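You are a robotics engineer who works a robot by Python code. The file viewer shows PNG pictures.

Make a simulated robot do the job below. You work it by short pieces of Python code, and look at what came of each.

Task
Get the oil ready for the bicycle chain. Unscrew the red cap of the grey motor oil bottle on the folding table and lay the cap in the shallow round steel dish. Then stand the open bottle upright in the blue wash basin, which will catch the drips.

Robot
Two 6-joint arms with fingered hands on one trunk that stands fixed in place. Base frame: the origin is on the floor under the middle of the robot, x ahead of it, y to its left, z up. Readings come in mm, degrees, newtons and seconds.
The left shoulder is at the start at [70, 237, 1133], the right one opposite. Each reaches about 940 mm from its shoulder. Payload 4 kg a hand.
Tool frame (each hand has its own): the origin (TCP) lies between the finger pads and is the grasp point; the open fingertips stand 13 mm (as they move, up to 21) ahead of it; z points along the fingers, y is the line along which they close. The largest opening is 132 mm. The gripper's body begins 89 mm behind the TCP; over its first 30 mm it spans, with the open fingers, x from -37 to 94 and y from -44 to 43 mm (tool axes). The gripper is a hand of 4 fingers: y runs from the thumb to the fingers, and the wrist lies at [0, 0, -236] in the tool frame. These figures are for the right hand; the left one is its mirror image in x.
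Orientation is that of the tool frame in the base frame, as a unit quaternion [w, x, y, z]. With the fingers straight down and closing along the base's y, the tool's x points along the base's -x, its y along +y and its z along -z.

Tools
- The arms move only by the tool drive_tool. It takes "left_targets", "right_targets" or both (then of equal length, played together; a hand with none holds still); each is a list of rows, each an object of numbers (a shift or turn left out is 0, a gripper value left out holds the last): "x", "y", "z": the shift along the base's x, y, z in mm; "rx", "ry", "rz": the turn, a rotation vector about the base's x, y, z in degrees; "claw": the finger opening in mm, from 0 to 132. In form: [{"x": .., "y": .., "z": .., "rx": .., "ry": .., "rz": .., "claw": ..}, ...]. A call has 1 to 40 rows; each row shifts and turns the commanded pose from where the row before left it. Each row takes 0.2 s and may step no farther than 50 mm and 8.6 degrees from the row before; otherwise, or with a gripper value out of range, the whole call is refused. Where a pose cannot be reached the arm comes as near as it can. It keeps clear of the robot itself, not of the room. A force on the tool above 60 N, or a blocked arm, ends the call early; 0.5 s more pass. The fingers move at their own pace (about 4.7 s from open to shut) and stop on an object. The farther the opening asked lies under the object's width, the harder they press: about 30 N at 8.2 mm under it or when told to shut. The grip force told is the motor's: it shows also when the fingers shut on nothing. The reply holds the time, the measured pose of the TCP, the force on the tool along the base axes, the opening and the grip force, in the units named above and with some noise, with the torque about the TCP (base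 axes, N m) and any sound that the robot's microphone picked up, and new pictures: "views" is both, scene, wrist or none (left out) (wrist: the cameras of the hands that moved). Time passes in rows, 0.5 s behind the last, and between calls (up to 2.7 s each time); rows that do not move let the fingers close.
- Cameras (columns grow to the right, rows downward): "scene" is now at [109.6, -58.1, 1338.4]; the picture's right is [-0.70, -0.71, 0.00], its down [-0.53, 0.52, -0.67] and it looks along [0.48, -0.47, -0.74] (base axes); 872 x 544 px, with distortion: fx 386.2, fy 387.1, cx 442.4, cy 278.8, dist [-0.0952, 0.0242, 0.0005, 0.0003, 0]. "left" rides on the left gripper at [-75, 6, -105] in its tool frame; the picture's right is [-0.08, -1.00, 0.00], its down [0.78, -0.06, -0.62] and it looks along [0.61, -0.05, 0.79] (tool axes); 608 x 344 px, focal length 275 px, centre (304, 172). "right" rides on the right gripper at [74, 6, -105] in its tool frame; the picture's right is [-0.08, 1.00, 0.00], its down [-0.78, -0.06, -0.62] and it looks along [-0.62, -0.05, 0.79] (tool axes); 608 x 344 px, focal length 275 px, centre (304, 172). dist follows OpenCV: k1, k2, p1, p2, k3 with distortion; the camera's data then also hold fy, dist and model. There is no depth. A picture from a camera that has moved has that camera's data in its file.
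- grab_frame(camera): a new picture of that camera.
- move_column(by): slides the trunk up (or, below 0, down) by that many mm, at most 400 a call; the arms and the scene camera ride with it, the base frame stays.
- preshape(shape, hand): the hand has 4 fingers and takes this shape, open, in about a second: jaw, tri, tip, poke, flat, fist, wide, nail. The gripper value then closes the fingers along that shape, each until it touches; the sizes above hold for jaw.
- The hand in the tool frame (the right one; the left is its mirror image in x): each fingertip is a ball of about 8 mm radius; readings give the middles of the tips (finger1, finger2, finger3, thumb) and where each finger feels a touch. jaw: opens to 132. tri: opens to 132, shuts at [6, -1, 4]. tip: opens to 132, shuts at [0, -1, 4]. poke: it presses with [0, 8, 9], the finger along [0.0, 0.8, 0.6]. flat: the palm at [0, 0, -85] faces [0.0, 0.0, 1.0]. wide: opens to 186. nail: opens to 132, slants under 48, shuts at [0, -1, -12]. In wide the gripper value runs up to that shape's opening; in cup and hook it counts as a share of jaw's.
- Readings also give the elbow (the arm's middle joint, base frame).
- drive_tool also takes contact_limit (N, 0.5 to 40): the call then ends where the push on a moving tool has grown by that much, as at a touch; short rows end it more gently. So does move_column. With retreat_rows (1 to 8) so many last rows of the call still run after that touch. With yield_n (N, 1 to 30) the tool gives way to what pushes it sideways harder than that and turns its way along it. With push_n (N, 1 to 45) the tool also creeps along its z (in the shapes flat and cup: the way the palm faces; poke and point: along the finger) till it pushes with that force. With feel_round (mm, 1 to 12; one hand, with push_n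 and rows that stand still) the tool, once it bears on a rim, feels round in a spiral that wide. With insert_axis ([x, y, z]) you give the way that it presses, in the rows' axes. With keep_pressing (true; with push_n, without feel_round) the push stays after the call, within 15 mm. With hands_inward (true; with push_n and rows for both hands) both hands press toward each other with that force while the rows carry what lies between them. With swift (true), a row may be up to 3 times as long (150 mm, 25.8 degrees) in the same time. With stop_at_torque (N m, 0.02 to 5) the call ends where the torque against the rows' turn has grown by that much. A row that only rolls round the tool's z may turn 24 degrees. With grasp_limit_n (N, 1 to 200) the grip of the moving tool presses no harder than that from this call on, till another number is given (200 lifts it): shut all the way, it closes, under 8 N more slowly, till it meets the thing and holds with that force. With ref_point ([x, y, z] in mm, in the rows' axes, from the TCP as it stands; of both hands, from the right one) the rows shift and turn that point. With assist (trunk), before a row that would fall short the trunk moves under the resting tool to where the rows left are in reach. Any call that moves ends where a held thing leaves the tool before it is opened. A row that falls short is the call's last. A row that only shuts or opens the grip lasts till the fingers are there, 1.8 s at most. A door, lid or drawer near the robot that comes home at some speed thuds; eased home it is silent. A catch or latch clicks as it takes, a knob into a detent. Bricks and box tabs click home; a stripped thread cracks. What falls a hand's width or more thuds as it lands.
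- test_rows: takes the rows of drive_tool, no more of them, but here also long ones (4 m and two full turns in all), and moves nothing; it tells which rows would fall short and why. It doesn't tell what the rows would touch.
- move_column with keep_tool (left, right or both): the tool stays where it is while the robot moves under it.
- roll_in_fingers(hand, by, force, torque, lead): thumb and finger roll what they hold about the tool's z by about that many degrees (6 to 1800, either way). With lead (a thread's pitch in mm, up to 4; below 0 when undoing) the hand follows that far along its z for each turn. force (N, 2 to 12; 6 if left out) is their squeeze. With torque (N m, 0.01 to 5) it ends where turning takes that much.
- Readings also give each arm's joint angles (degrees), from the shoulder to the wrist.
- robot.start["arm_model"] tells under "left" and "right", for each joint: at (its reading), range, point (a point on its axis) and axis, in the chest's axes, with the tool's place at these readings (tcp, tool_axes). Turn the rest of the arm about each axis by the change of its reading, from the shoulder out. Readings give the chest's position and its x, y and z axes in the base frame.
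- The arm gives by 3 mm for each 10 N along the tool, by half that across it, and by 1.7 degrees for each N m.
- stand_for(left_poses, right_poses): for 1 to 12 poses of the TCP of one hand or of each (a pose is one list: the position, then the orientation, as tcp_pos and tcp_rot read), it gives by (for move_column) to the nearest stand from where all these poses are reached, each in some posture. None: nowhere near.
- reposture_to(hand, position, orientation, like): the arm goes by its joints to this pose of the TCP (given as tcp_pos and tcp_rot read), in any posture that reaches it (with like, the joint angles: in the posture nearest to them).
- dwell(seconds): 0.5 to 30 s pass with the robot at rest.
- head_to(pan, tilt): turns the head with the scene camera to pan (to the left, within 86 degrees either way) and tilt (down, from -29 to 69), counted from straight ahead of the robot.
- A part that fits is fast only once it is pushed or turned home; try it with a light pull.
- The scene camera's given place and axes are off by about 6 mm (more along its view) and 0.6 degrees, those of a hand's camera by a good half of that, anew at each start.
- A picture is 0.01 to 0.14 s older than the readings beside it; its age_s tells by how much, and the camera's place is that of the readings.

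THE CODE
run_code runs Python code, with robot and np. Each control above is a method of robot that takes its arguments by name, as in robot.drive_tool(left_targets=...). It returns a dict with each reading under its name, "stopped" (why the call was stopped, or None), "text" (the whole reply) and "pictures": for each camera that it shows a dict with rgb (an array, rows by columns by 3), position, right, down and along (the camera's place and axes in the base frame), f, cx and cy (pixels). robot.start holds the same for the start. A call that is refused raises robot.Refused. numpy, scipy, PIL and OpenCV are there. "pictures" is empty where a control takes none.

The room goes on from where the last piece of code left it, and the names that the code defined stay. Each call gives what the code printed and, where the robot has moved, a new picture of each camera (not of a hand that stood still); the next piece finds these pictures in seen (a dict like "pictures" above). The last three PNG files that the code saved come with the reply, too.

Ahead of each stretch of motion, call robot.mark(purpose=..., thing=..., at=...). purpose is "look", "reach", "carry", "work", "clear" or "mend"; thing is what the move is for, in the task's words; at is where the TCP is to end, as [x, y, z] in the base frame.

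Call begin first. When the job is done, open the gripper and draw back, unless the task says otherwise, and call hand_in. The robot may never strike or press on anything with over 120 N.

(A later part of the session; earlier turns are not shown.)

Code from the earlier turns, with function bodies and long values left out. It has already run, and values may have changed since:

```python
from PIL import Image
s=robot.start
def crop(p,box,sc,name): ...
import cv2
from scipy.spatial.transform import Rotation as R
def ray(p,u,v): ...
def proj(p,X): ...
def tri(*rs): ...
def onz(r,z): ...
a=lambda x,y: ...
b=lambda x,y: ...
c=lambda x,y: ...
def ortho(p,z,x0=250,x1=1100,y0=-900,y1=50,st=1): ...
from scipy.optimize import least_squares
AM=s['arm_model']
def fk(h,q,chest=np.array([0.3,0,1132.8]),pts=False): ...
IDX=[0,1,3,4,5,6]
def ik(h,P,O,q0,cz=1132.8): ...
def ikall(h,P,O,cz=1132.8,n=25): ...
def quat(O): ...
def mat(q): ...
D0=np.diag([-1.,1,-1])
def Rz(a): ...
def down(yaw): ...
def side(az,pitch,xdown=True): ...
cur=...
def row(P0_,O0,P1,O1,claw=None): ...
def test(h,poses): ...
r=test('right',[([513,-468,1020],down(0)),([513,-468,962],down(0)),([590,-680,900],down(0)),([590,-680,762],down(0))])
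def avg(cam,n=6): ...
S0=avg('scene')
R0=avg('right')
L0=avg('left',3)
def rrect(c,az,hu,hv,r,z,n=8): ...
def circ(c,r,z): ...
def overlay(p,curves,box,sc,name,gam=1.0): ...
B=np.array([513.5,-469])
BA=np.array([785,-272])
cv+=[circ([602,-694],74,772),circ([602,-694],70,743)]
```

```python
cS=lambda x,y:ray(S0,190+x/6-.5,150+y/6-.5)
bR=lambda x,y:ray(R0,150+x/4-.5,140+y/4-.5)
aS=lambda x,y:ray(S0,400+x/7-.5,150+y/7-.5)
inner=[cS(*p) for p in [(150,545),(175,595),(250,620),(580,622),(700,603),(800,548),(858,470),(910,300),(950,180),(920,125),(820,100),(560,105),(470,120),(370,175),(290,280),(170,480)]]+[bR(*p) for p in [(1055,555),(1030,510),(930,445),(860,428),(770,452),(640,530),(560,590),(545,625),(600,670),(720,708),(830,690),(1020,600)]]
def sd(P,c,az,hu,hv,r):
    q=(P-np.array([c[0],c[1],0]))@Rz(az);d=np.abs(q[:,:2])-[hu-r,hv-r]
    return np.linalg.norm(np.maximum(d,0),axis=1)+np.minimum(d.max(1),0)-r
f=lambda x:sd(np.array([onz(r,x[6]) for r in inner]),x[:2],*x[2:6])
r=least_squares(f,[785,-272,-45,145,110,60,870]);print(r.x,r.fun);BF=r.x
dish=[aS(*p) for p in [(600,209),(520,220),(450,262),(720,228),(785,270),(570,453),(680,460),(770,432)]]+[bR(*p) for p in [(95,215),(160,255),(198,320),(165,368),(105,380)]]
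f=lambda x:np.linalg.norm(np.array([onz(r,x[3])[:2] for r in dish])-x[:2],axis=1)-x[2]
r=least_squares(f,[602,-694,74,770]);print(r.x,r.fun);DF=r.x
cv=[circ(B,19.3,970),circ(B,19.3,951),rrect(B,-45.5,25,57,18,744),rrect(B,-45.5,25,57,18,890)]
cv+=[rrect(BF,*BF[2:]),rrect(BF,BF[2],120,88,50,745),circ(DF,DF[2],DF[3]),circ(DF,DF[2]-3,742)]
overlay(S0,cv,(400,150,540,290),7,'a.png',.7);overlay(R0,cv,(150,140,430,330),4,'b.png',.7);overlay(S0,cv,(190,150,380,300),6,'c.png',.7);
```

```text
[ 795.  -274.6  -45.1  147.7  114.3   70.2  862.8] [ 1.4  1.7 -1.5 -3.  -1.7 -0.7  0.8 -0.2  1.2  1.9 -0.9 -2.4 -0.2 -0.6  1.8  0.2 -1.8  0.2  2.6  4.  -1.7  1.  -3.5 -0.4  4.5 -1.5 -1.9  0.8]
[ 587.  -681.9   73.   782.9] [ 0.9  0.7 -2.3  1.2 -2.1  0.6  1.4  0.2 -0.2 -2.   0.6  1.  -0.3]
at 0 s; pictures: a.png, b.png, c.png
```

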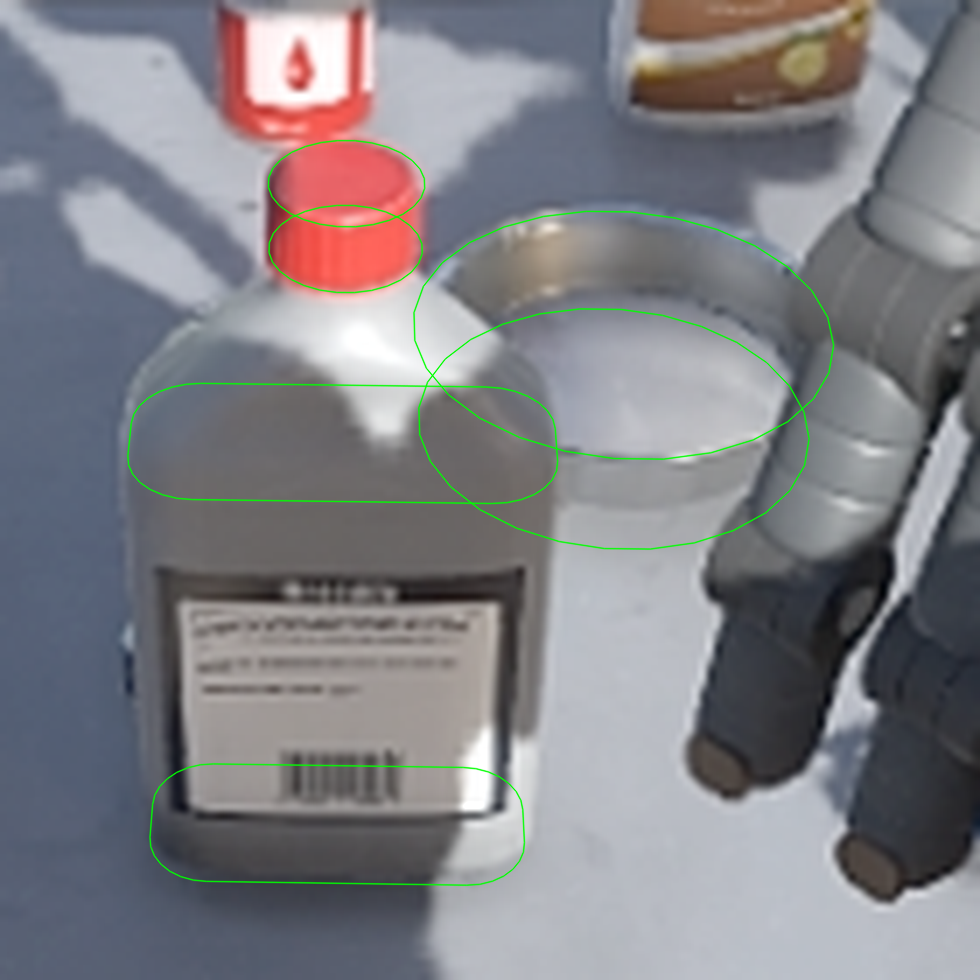

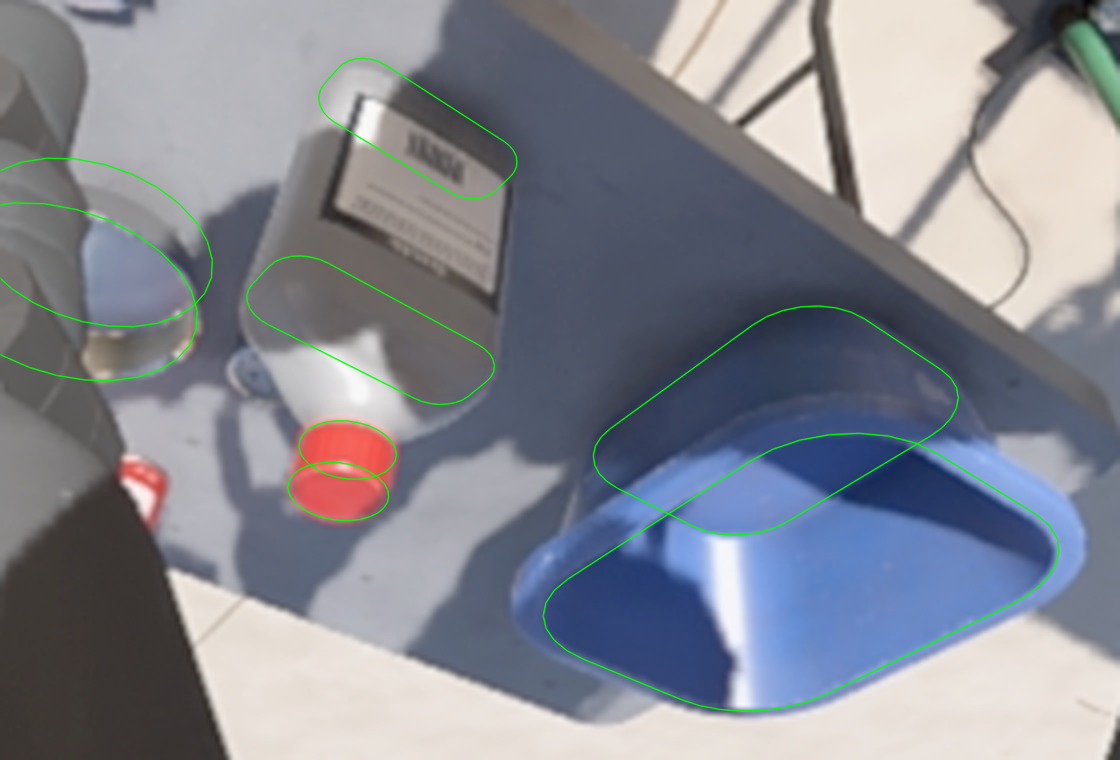

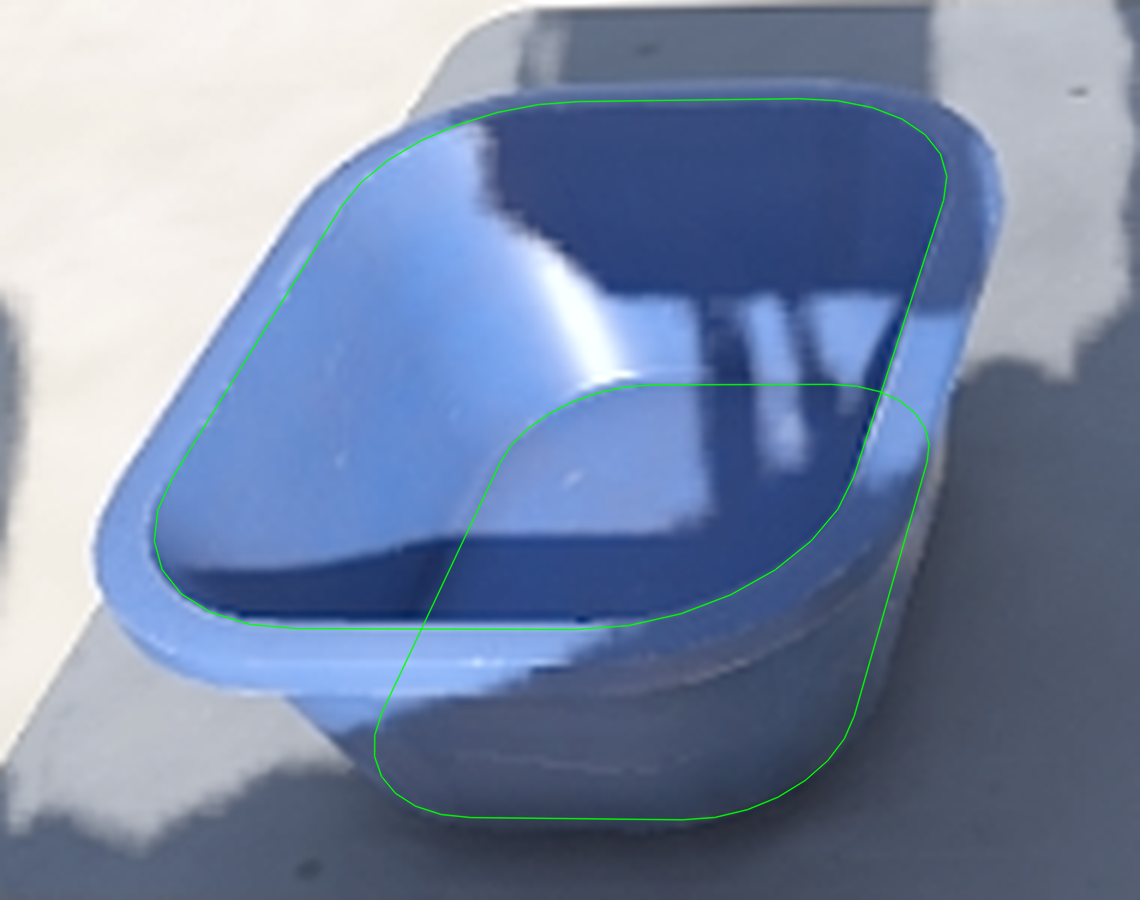

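```python
robot.mark(purpose='look',thing='free space in front, where both hands will hold the bottle',at=s['left_tcp_pos'])
r=robot.head_to(pan=25,tilt=35)
S1=r['pictures']['scene'];print({k:v for k,v in S1.items() if k!='rgb'})
```

```text
{'position': array([ 134.4,   39.2, 1357.7]), 'right': array([ 0.4, -0.9, -0. ]), 'down': array([-0.5, -0.2, -0.8]), 'along': array([ 0.7,  0.3, -0.6]), 'f': 386.2, 'cx': 442.4, 'cy': 278.8, 'fy': 387.1, 'dist': array([-0.1,  0. ,  0. ,  0. ,  0. ]), 'model': 'radial', 'age_s': 0.094}
at 2 s; pictures: scene
```

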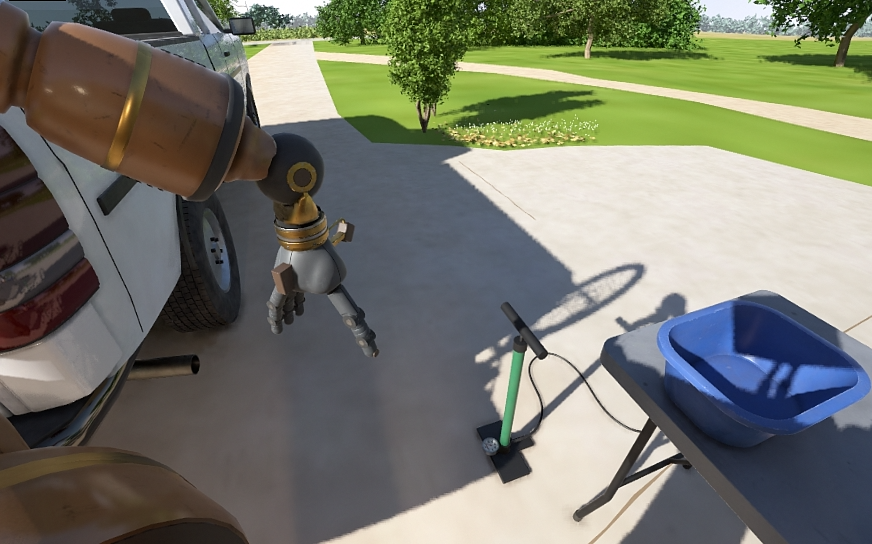

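```python
print('wheel',onz(ray(S1,225,326),0),onz(ray(S1,175,330),0))
for nm,uv,zs in [('exhaust',(197,365),(300,400,500)),('bumper',(110,375),(450,550,650)),('bumper2',(5,415),(450,550,650)),('light',(98,290),(800,900,1000)),('pump handle',(525,331),(550,650,700))]:
    print(nm,[onz(ray(S1,*uv),z) for z in zs])
print('pump',tri(ray(S1,525,331),ray(S0,107,352)))
print('Lcam obj',[onz(ray(L0,30,175),z) for z in (450,550,650)])
cv=[rrect(BF,*BF[2:]),rrect(BF,BF[2],120,88,50,745)]
overlay(S1,cv,(620,270,872,470),4,'a.png',.7)
crop(S1,(240,170,410,380),5,'b.png')
crop(S0,(480,0,800,310),3,'c.png')
```

```text
wheel [ 997.  1725.6    0. ] [ 850.9 1952.3    0. ]
exhaust [array([ 605.3, 1270.5,  300. ]), array([ 560.8, 1154.1,  400. ]), array([ 516.3, 1037.7,  500. ])]
bumper [array([ 378. , 1319.7,  450. ]), array([ 351.2, 1178.6,  550. ]), array([ 324.4, 1037.5,  650. ])]
bumper2 [array([ 147.1, 1448. ,  450. ]), array([ 145.7, 1292.8,  550. ]), array([ 144.3, 1137.6,  650. ])]
light [array([ 433.2, 1159.7,  800. ]), array([379.7, 958.8, 900. ]), array([ 326.1,  757.9, 1000. ])]
pump handle [array([1031.3,  178. ,  550. ]), array([920.3, 160.9, 650. ]), array([864.7, 152.3, 700. ])]
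pump (array([813.3, 145.4, 742.1]), [3.2, 3.2])
Lcam obj [array([ -61.5, 1150.2,  450. ]), array([  28.1, 1028.7,  550. ]), array([117.7, 907.2, 650. ])]
at 2 s; pictures: a.png, b.png, c.png
```

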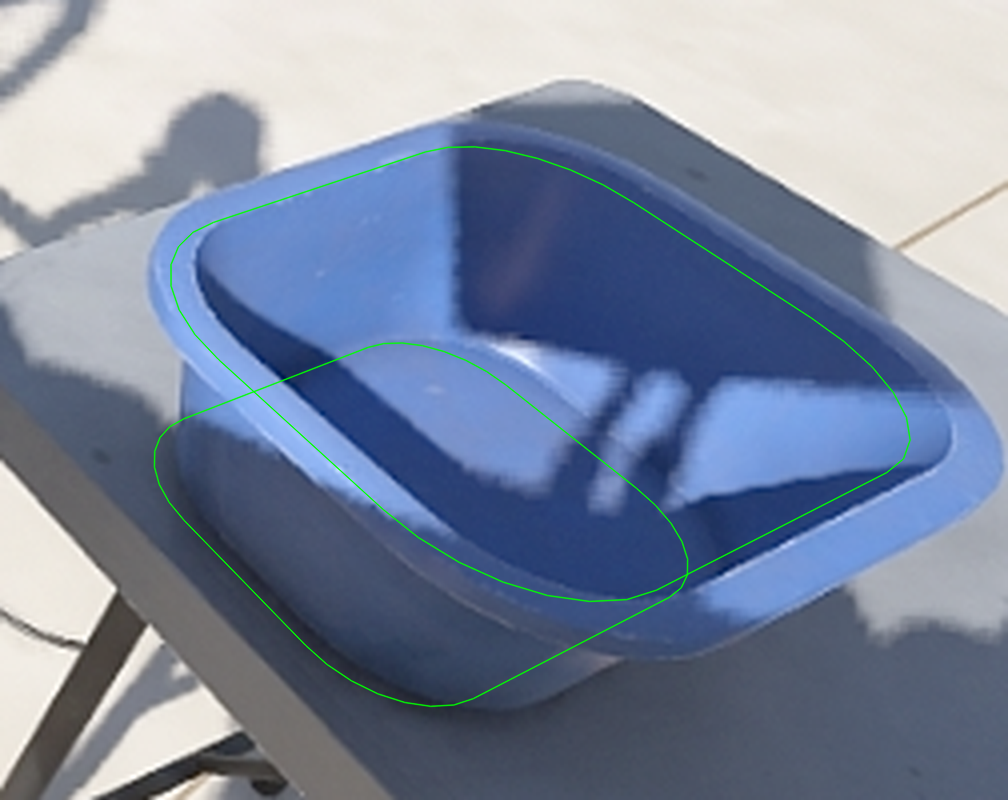

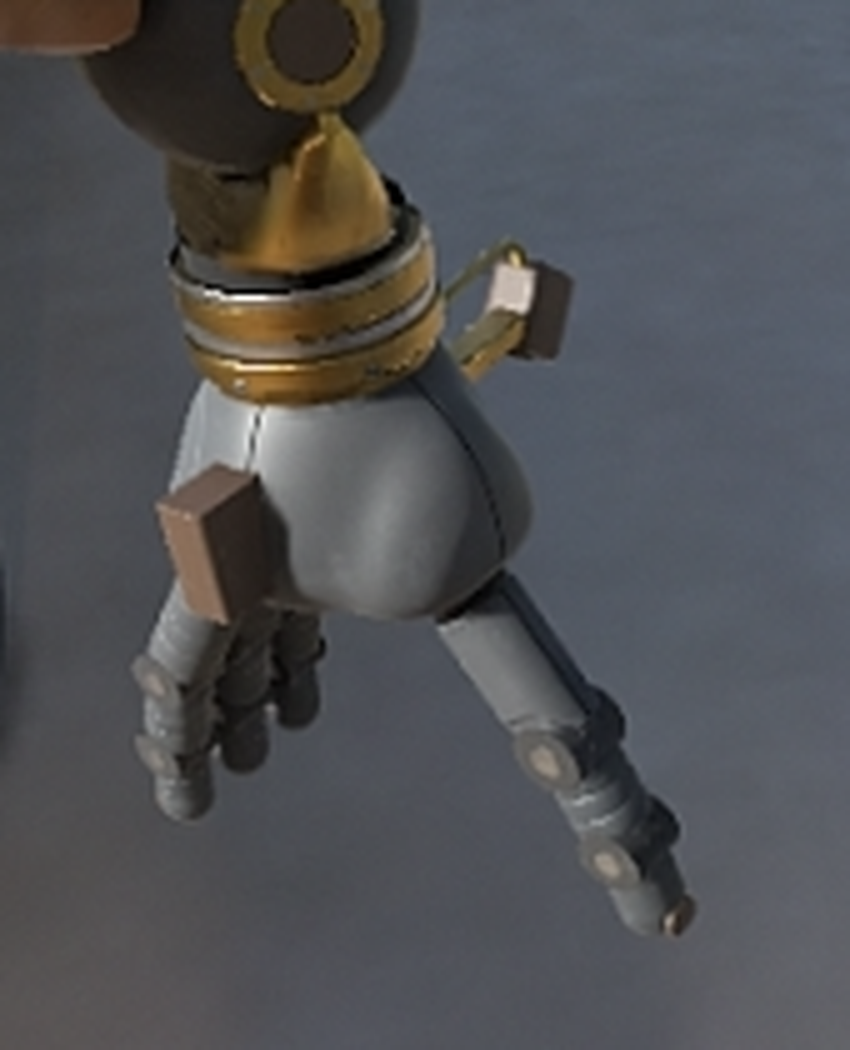

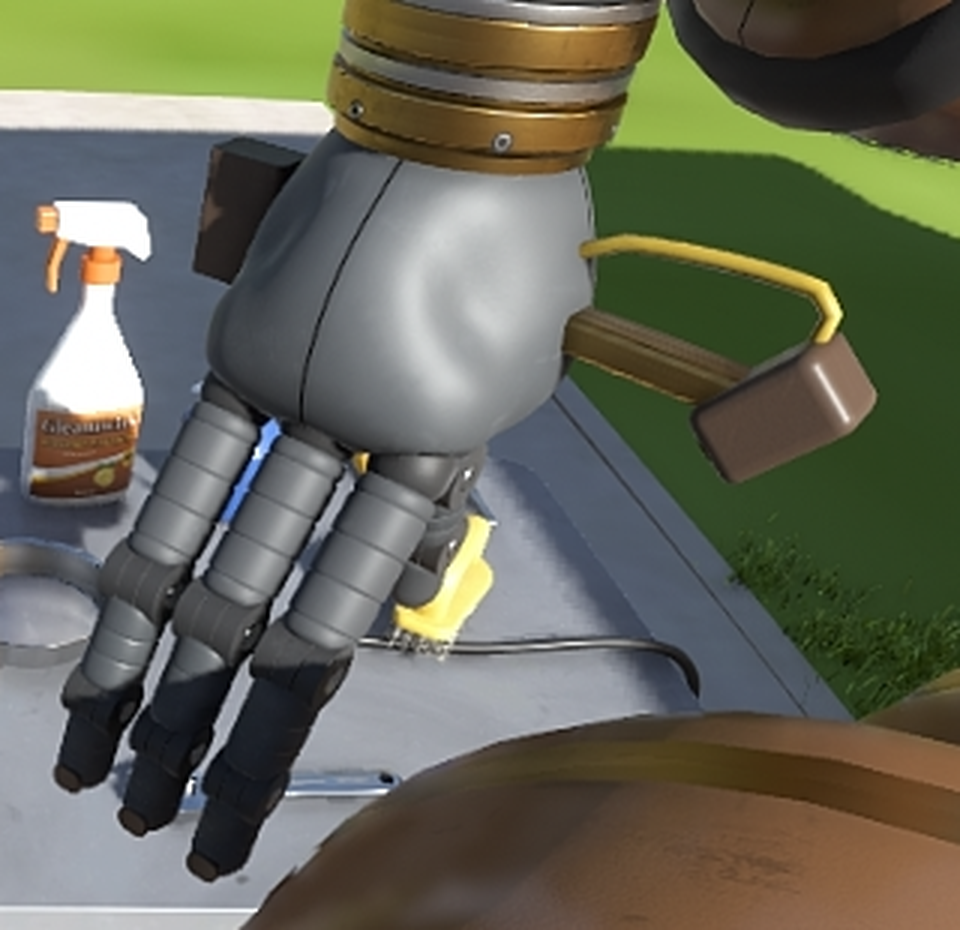

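```python
S1=avg('scene',4)
PL,OL=cur['left'];PR,OR=cur['right']
tips=np.array([[23,74,5],[0,74,5],[-23,74,5],[0,-76,4]])
print('L tips in crop b',(proj(S1,tips@OL.T+PL)+.5-[240,170])*5)
print('R tips in crop c',(proj(S0,tips@OR.T+PR)+.5-[480,0])*3)
def toolray(r,P,O,mirror=False):
    o=O.T@(r[0]-P);d=O.T@r[1]
    if mirror:o=o*[-1,1,1];d=d*[-1,1,1]
    return o,d
def ony(r,y): return r[0]+r[1]*(y-r[0][1])/r[1][1]
for p in [(212,148),(192,268),(692,412),(728,482),(843,437),(878,398),(845,335),(810,348)]:
    r=toolray(ray(S0,480+p[0]/3-.5,p[1]/3-.5),PR,OR);print(p,ony(r,0),ony(r,15))
for p in [(158,503),(205,517),(228,622),(186,607)]:
    r=toolray(ray(S1,240+p[0]/5-.5,170+p[1]/5-.5),PL,OL,True);print(p,ony(r,-5),ony(r,5),ony(r,15))
# features between S0 and S1
print('spot',(proj(S1,[760.7,-110.5,740.4])+.5-[620,270])*4,(100,457))
print('spot2',(proj(S1,[966.3,-598.4,741.7])))
print(onz(cS(648,50),741),onz(ray(S1,620+697/4-.5,270+174/4-.5),741))
print(onz(cS(572,478),745),onz(ray(S1,620+434/4-.5,270+390/4-.5),745))
print(onz(cS(310,868),741),onz(ray(S1,620+100/4-.5,270+457/4-.5),741))
overlay(S1,cv,(620,270,872,470),4,'a.png',.7);
```

```text
L tips in crop b [[180.5 774.2]
 [234.5 728.7]
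 [285.9 685.5]
 [641.6 879. ]]
R tips in crop c [[191.4 831.9]
 [124.3 788.7]
 [ 61.2 748.3]
 [386.9 572.5]]
(212, 148) [ -53.2    0.  -134.4] [ -44.1   15.  -139.2]
(192, 268) [ -53.    0. -104.] [ -43.9   15.  -110.5]
(692, 412) [  76.1    0.  -112.7] [  78.3   15.  -118.7]
(728, 482) [  89.2    0.  -101.6] [  90.7   15.  -108.2]
(843, 437) [ 104.     0.  -118.6] [ 104.7   15.  -124.2]
(878, 398) [ 105.6    0.  -127.6] [ 106.2   15.  -132.8]
(845, 335) [  94.8   -0.  -136.4] [  95.9   15.  -141.1]
(810, 348) [  90.4   -0.  -132.2] [  91.8   15.  -137.2]
(158, 503) [ -61.    -5.  -137.8] [ -53.6    5.  -130.5] [ -46.3   15.  -123.1]
(205, 517) [ -49.8   -5.  -127. ] [ -42.     5.  -119.4] [ -34.3   15.  -111.7]
(228, 622) [-51.8  -5.  -97.8] [-44.1   5.  -89.2] [-36.4  15.  -80.6]
(186, 607) [ -61.9   -5.  -109.2] [ -54.6    5.  -101. ] [-47.2  15.  -92.7]
spot [[ 73.5 458.2]] (100, 457)
spot2 [[877.9 384.9]]
[1158.7 -471.2  741. ] [1179.  -492.1  741. ]
[ 876.3 -278.5  745. ] [ 885.7 -293.8  745. ]
[ 759.9 -111.   741. ] [ 766.5 -123.2  741. ]
at 2 s; pictures: a.png
```

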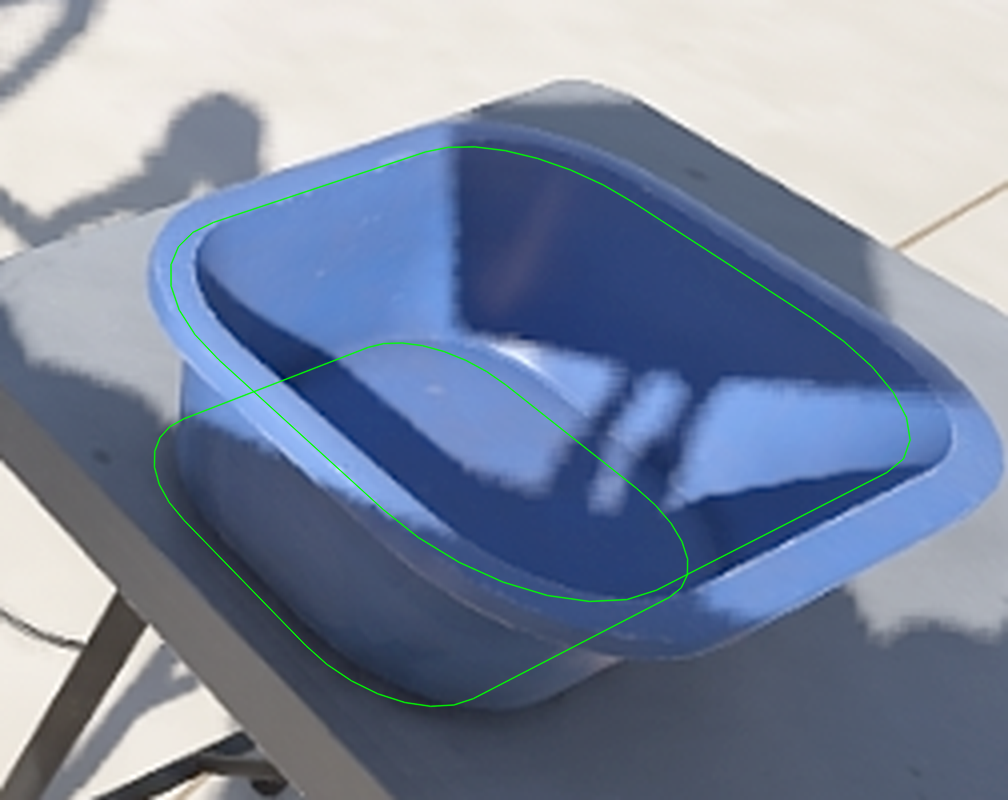

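```python
qR=np.array(s['right_joint angles']);qL=np.array(s['left_joint angles'])
for cz in (1380,1420,1450):
    print(cz)
    for P,yaw in [([480,-440,1040],90),([513,-468,1000],90),([513,-468,972],90),([490,-380,997],90),([500,-140,990],104),([500,-140,950],104),([540,-120,970],104)]:
        q,e=ik('right',np.array(P,float),down(yaw),[20,20,0,80,0,-100,160],cz);print('  R',P,yaw,q,round(e,1))
    for P,az in [([500,-110,880],-90),([500,-110,880],-75),([540,-90,880],-90),([520,30,920],-90)]:
        print('  L',P,az,ikall('left',np.array(P,float),side(az,26),cz,12))
```

```text
1380
  R [480, -440, 1040] 90 [  21.4   39.1    0.    93.1   40.1 -115.   172. ] 77.8
  R [513, -468, 1000] 90 [  24.7   35.6    0.    86.2   33.9 -114.7  172. ] 40.2
  R [513, -468, 972] 90 [  22.2   35.     0.    85.    33.6 -110.8  172. ] 35.8
  R [490, -380, 997] 90 [  18.3   25.     0.    97.6   23.2 -115.   172. ] 73.7
  R [500, -140, 990] 104 [  13.   -23.     0.   107.9  -27.2 -115.   157.5] 29.7
  R [500, -140, 950] 104 [  13.   -19.1    0.   103.9  -21.2 -115.   160.8] 7.9
  R [540, -120, 970] 104 [  20.5  -20.     0.    96.2  -21.4 -115.   163.5] 9.2
  L [500, -110, 880] -90 [array([ 10.7, -16. ,   0. ,  72.9,  48.7, -83.3,  -3.1])]
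  L [500, -110, 880] -75 [array([  1.1, -19.3,   0. ,  83.5,  44.9, -72.4,   3. ])]
  L [540, -90, 880] -90 [array([ 17.8, -12.4,   0. ,  64.5,  52.8, -82.1,  -4.1])]
  L [520, 30, 920] -90 [array([ 12.3,   0.7,   0. ,  80.7,  64.7, -91.4,   2.7])]
1420
  R [480, -440, 1040] 90 [  20.    35.1    0.    92.    34.5 -115.   172. ] 65.0
  R [513, -468, 1000] 90 [  21.3   34.7    0.    84.4   33.5 -109.1  172. ] 33.7
  R [513, -468, 972] 90 [  19.2   33.9    0.    82.9   32.9 -105.3  172. ] 28.3
  R [490, -380, 997] 90 [  17.1   22.2    0.    95.9   19.4 -115.   172. ] 59.4
  R [500, -140, 990] 104 [  13.   -19.1    0.   103.9  -21.2 -115.   160.8] 7.9
  R [500, -140, 950] 104 [  11.8  -17.     0.    99.8  -17.8 -111.1  162.9] 0.0
  R [540, -120, 970] 104 [  19.1  -18.1    0.    92.5  -18.4 -111.5  165.2] 0.0
  L [500, -110, 880] -90 [array([ 12.6, -14.5,   0. ,  63.8,  51.1, -78.7,  -8.8])]
  L [500, -110, 880] -75 [array([  2.7, -17.3,   0. ,  75.2,  48.7, -67.7,  -2.1])]
  L [540, -90, 880] -90 [array([ 20.2, -11.3,   0. ,  54.2,  55.1, -77.5, -10.7])]
  L [520, 30, 920] -90 [array([ 13. ,   0.7,   0. ,  73. ,  64.7, -88.4,  -3.6])]
1450
  R [480, -440, 1040] 90 [  18.7   33.     0.    90.9   31.6 -113.9  172. ] 58.4
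  R [513, -468, 1000] 90 [  19.1   33.8    0.    82.8   32.8 -105.   172. ] 27.9
  R [513, -468, 972] 90 [  17.3   32.8    0.    81.    31.9 -101.2  172. ] 21.9
  R [490, -380, 997] 90 [  15.9   21.4    0.    93.8   18.8 -112.7  172. ] 54.0
  R [500, -140, 990] 104 [  12.2  -17.3    0.   100.8  -18.3 -112.6  162.5] 0.0
  R [500, -140, 950] 104 [  10.6  -15.9    0.    96.3  -16.4 -106.6  164.2] 0.0
  R [540, -120, 970] 104 [  17.9  -17.2    0.    89.3  -17.1 -107.2  166.2] 0.0
  L [500, -110, 880] -90 [array([ 14.9, -13.5,   0. ,  55.5,  53.4, -75. , -13.7])]
  L [500, -110, 880] -75 [array([  4.6, -16. ,   0. ,  68.1,  52. , -64.2,  -6.6])]
  L [540, -90, 880] -90 [array([ 23.3, -10.5,   0. ,  44.2,  57.5, -73.7, -16.7])]
  L [520, 30, 920] -90 [array([ 14.2,   0.6,   0. ,  66.4,  64.9, -86.1,  -8.6])]
at 2 s; pictures: none, as the robot has not moved
```

```python
CZ=1438
def swing(h,q0,q1,cz):
    ch=np.array([0.3,0,cz]);A=fk(h,q0,ch)[0];Bq=fk(h,q1,ch)[0]
    for t in np.linspace(0,1,9):
        P,O,pts=fk(h,q0+(q1-q0)*t,ch,True);k=np.clip((P-A)@(Bq-A)/((Bq-A)@(Bq-A)),0,1)
        print(round(t,2),P,O[:,2],'elbow',pts[3],'dev',round(np.linalg.norm(P-A-k*(Bq-A))))
q1,e=ik('right',np.array([510,-465,1040.]),down(225),[20,20,0,80,0,-100,40],CZ);print(q1,e)
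swing('right',qR,q1,CZ)
q2,e=ik('left',np.array([520,60,920.]),side(-85,26),[13,0,0,70,65,-88,-5],CZ);print(q2,e)
swing('left',qL,q2,CZ)
for cz in (1000,1050,1100,1133):
  for P in ([762,-228,883],[762,-228,1030]):
    print(cz,P,ik('left',np.array(P,float),side(-73,26),[67,-22,0,20,50,-60,19],cz))
  print(' R',ik('right',np.array([585,-681,765.]),down(-131),[59,40,0,25,19,-91,0],cz))
```

```text
[  16.8   38.9    0.    94.4   39.9 -110.2   47.9] 3.201372949044573e-13
0.0 [ 225.6 -338.9 1419.7] [-0. -0. -1.] elbow [   6.9 -576.  1539.9] dev 0
0.12 [ 287.7 -223.3 1468.6] [ 0.1  0.6 -0.8] elbow [  49.9 -589.6 1505.3] dev 140
0.25 [ 355.3 -173.8 1582.1] [ 0.2  0.9 -0.2] elbow [  88.9 -595.  1464.6] dev 265
0.38 [ 448.9 -224.8 1687.9] [0.4 0.9 0.3] elbow [ 122.3 -592.1 1419. ] dev 367
0.5 [ 561.9 -351.7 1705.7] [0.7 0.4 0.6] elbow [ 149.2 -581.  1370.3] dev 442
0.62 [ 657.2 -487.  1598.2] [ 0.9 -0.1  0.4] elbow [ 168.7 -561.9 1320.2] dev 466
0.75 [ 688.7 -561.3 1396.2] [ 0.9 -0.3 -0.2] elbow [ 180.4 -535.2 1270.6] dev 383
0.88 [ 633.3 -545.4 1182.1] [ 0.6 -0.3 -0.8] elbow [ 184.2 -501.7 1223.4] dev 204
1.0 [ 510. -465. 1040.] [-0.  0. -1.] elbow [ 180.7 -462.  1180.5] dev 0
[ 10.4   4.1   0.   73.2  68.5 -83.8  -4.1] 5.782549158782117e-13
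0.0 [ 435.3  370.2 1289.8] [ 0.  0. -1.] elbow [ 156.4  466.1 1701.6] dev 0
0.12 [ 466.8  405.6 1281.4] [ 0.1 -0.1 -1. ] elbow [ 131.4  536.6 1627.2] dev 48
0.25 [ 489.7  439.6 1252.9] [ 0.2 -0.3 -0.9] elbow [ 111.8  580.9 1534.2] dev 96
0.38 [ 505.8  460.2 1202.3] [ 0.3 -0.4 -0.9] elbow [ 100.9  595.  1431.2] dev 142
0.5 [ 517.3  455.3 1133.3] [ 0.3 -0.5 -0.8] elbow [ 100.1  577.8 1328.1] dev 180
0.62 [ 525.9  414.5 1055.5] [ 0.3 -0.6 -0.8] elbow [ 108.9  530.8 1234.7] dev 195
0.75 [531.5 332.5 983.4] [ 0.3 -0.7 -0.7] elbow [ 125.3  458.  1160.1] dev 175
0.88 [531.2 211.2 933.3] [ 0.2 -0.8 -0.6] elbow [ 145.6  365.8 1111.1] dev 111
1.0 [520.  60. 920.] [ 0.1 -0.9 -0.4] elbow [ 165.5  262.3 1092.4] dev 0
1000 [762, -228, 883] (array([ 70.5, -23. ,   0. ,  34.5,  44.4, -67.5,  32.9]), np.float64(6.880083933475691))
1000 [762, -228, 1030] (array([ 87.5, -22.8,   0. ,  27.4,  46.4, -70.7,  42. ]), np.float64(4.400494158098583e-12))
 R (array([  64.4,   43.8,    0. ,   39.3,   18.5, -109.2,    6.5]), np.float64(4.1681855991835246e-13))
1050 [762, -228, 883] (array([ 66.6, -23. ,   0. ,  33.3,  44.8, -64.5,  28.7]), np.float64(4.946559163606712))
1050 [762, -228, 1030] (array([ 80.4, -23. ,   0. ,  32.3,  44.9, -70.8,  39.9]), np.float64(3.557561954987505))
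 R (array([  59.7,   43.4,    0. ,   38.1,   21. , -104.2,    7.1]), np.float64(7.681202698013672e-13))
1100 [762, -228, 883] (array([ 63.7, -23. ,   0. ,  30.5,  45.7, -60.7,  23.9]), np.float64(0.5539673609402794))
1100 [762, -228, 1030] (array([ 75. , -23. ,   0. ,  34.1,  44.5, -69.5,  36.5]), np.float64(6.445716608343899))
 R (array([ 57. ,  42.5,   0. ,  34.2,  21.8, -98. ,   6.7]), np.float64(2.73659783415338e-13))
1133 [762, -228, 883] (array([ 64.2, -22.5,   0. ,  24.1,  48.8, -56.9,  18.6]), np.float64(3.2469513086107677e-13))
1133 [762, -228, 1030] (array([ 71.8, -23. ,   0. ,  34.5,  44.4, -68.2,  34. ]), np.float64(6.979921347436383))
 R (array([ 56.8,  41.5,   0. ,  29.4,  21.3, -93. ,   5.7]), np.float64(4.143153508042568e-12))
at 2 s; pictures: none, as the robot has not moved
```

```python
LOG=[]
def upd(r,show=True):
    global last
    last=r
    for h in('left','right'):
        if h+'_tcp_pos' in r: cur[h]=(np.array(r[h+'_tcp_pos']),mat(r[h+'_tcp_rot']))
    LOG.append({k:v for k,v in r.items() if k!='pictures'})
    if show: print(r['text'])
    return r
robot.mark(purpose='reach',thing='red cap of the grey motor oil bottle',at=[513,-468,972])
r=upd(robot.move_column(by=305),False)
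r=upd(robot.head_to(pan=-25,tilt=55))
qR=np.array(r['right_joint angles']);qL=np.array(r['left_joint angles']);CZ=r['chest position'][2]
S2=avg('scene',4);R2=avg('right',4)
```

```text
time: 7.7
left_tcp_pos: [435.2, 368.3, 1287.8]
left_tcp_rot: [0.001, 0.0, 1.0, 0.001]
left_wrist_force: [0.2, 0.6, -0.5]
left_wrist_torque: [-0.02, -0.02, -0.01]
left_width: 131.8
left_finger_force: 0.0
left_shape: jaw
left_fingertips: [[-23.0, 73.8, 4.5], [-0.2, 73.9, 4.1], [23.2, 74.2, 5.3], [0.4, -76.0, 3.8]]
left_joint angles: [-11.7, 140.2, 0.0, 121.2, 130.7, -55.7, 113.7]
left_elbow: [158.2, 468.4, 1701.0]
right_tcp_pos: [225.6, -337.4, 1418.9]
right_tcp_rot: [0.0, -0.001, 1.0, 0.0]
right_wrist_force: [-0.5, -0.5, 0.7]
right_wrist_torque: [0.01, 0.01, -0.01]
right_width: 131.8
right_finger_force: 0.0
right_shape: jaw
right_fingertips: [[23.8, 73.6, 5.1], [0.1, 74.0, 5.9], [-22.8, 74.8, 5.1], [0.2, -74.5, 3.7]]
right_joint angles: [47.0, 108.8, 0.0, 142.2, -42.2, 105.9, 141.0]
right_elbow: [6.7, -575.2, 1538.0]
trunk travel left (down, up): [-920.0, 20.0]
chest position: [1.5, 0.6, 1437.2]
chest axes: [[1.0, 0.0001, -0.0003], [-0.0001, 1.0, -0.0001], [0.0003, 0.0001, 1.0]]
head pan, tilt: [-25.1, 55.0]
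at 8 s; pictures: scene, right, left
```

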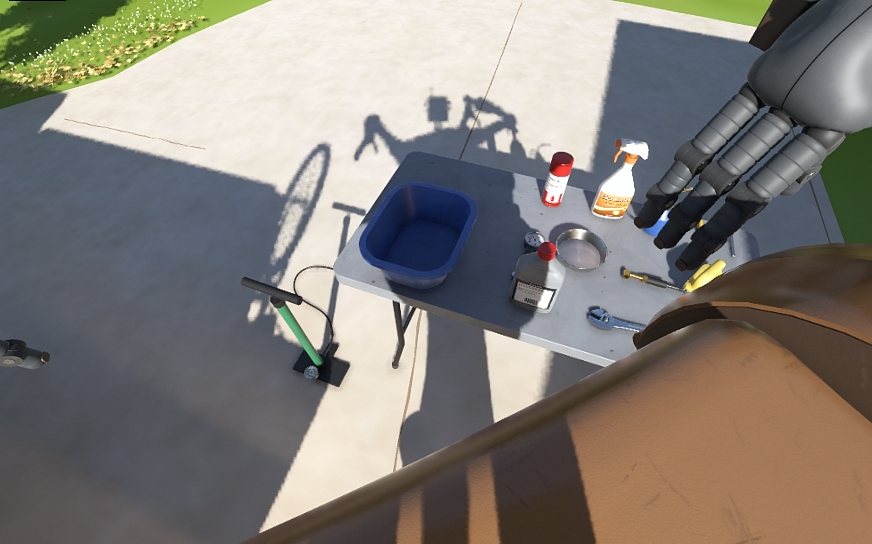

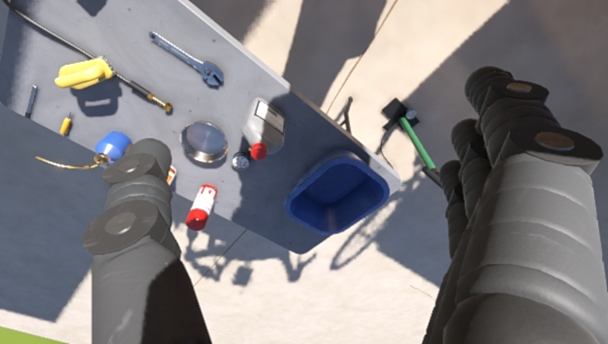

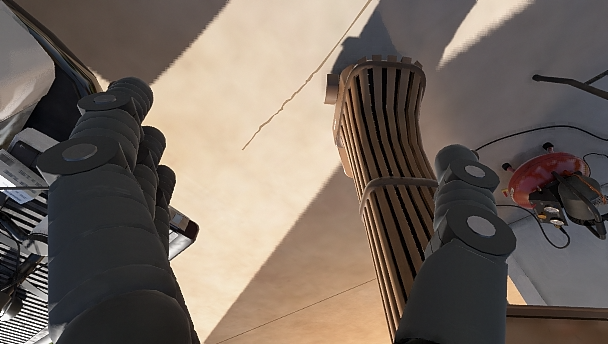

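```python
DISH=np.array([598,-694])
cv=[circ(B,19.3,970),circ(B,19.3,951),rrect(B,-45.5,25,57,18,744),rrect(B,-45.5,25,57,18,890),rrect(BF,*BF[2:]),rrect(BF,BF[2],120,88,50,745),circ(DISH,74,771)]
overlay(S2,cv,(340,160,640,330),4,'a.png',.7);overlay(R2,cv,(170,80,410,250),5,'b.png',.7)
ch=np.array([0.3,0,CZ])
q1,e=ik('right',np.array([513,-468,1045.]),down(225),[20,20,0,80,0,-100,40],CZ);print(q1,e)
def plen(h,qs):
    Ps=[];Os=[]
    for a_,b_ in zip(qs[:-1],qs[1:]):
        for t in np.linspace(0,1,9):
            P,O=fk(h,a_+(b_-a_)*t,ch);Ps.append(P);Os.append(O)
    return np.array(Ps),sum(np.linalg.norm(R.from_matrix(b_@a_.T).as_rotvec()) for a_,b_ in zip(Os[:-1],Os[1:]))
from scipy.optimize import minimize
def cost(x):
    v=np.array([x[0],x[1],0,x[2],x[3],x[4],x[5]]);Ps,ang=plen('right',[qR,v,q1])
    return np.linalg.norm(np.diff(Ps,axis=0),axis=1).sum()+100*ang+5*np.maximum(0,1120-Ps[:12,2]).sum()
o=minimize(cost,[-30,85,110,0,0,95],bounds=[(-55,100),(0,140),(20,140),(-150,150),(-100,100),(-160,160)]);print(o.x,o.fun)
via=np.insert(o.x,2,0);swing('right',qR,via,CZ);swing('right',via,q1,CZ)
```

```text
[  17.8   39.2    0.    93.9   40.  -110.8   47.6] 6.663842258575653e-13
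[-50.5  73.3 107.4  21.6  76.9  78.9] 1402.445824635481
0.0 [ 225.8 -338.6 1418.9] [ 0.  0. -1.] elbow [   6.9 -576.  1539.1] dev 0
0.12 [ 225.9 -303.1 1403.3] [-0.3  0.2 -0.9] elbow [  44.9 -583.9 1528.3] dev 35
0.25 [ 228.5 -272.7 1396.7] [-0.5  0.5 -0.8] elbow [  75.1 -589.8 1506.5] dev 65
0.38 [ 239.4 -250.5 1394.5] [-0.6  0.6 -0.5] elbow [  94.6 -593.5 1476.8] dev 86
0.5 [ 260.9 -239.1 1389.3] [-0.6  0.8 -0.2] elbow [ 101.5 -595.1 1443.1] dev 98
0.62 [ 290.9 -240.4 1372.4] [-0.5  0.9  0.1] elbow [  95.2 -594.5 1409.4] dev 100
0.75 [ 322.1 -255.4 1336.8] [-0.2  0.9  0.4] elbow [  76.6 -591.8 1379.9] dev 89
0.88 [ 343.5 -283.7 1279.6] [0.1 0.9 0.5] elbow [  47.3 -586.9 1358.4] dev 58
1.0 [ 342.8 -324.3 1203.8] [0.4 0.8 0.4] elbow [  10.4 -580.  1347.9] dev 0
0.0 [ 342.8 -324.3 1203.8] [0.4 0.8 0.4] elbow [  10.4 -580.  1347.9] dev 0
0.12 [ 436.  -349.2 1160.7] [0.7 0.7 0.2] elbow [   7.4 -571.4 1321.2] dev 44
0.25 [ 513.1 -398.  1122.6] [ 0.9  0.5 -0. ] elbow [  11.8 -560.9 1292.8] dev 65
0.38 [ 564.8 -454.5 1088. ] [ 0.9  0.2 -0.2] elbow [  24.  -548.6 1264.2] dev 69
0.5 [ 589.3 -501.8 1055.9] [ 0.9  0.  -0.4] elbow [  43.8 -534.6 1237.5] dev 84
0.62 [ 590.4 -527.7 1028.8] [ 0.8 -0.1 -0.6] elbow [  70.9 -519.  1214.4] dev 99
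0.75 [ 574.4 -527.1 1013.1] [ 0.5 -0.1 -0.8] elbow [ 104.2 -501.8 1196.6] dev 91
0.88 [ 547.2 -503.7 1016.5] [ 0.3 -0.1 -1. ] elbow [ 142.7 -483.1 1185.6] dev 57
1.0 [ 513. -468. 1045.] [-0.  0. -1.] elbow [ 184.7 -463.  1182.4] dev 0
at 8 s; pictures: a.png, b.png
```

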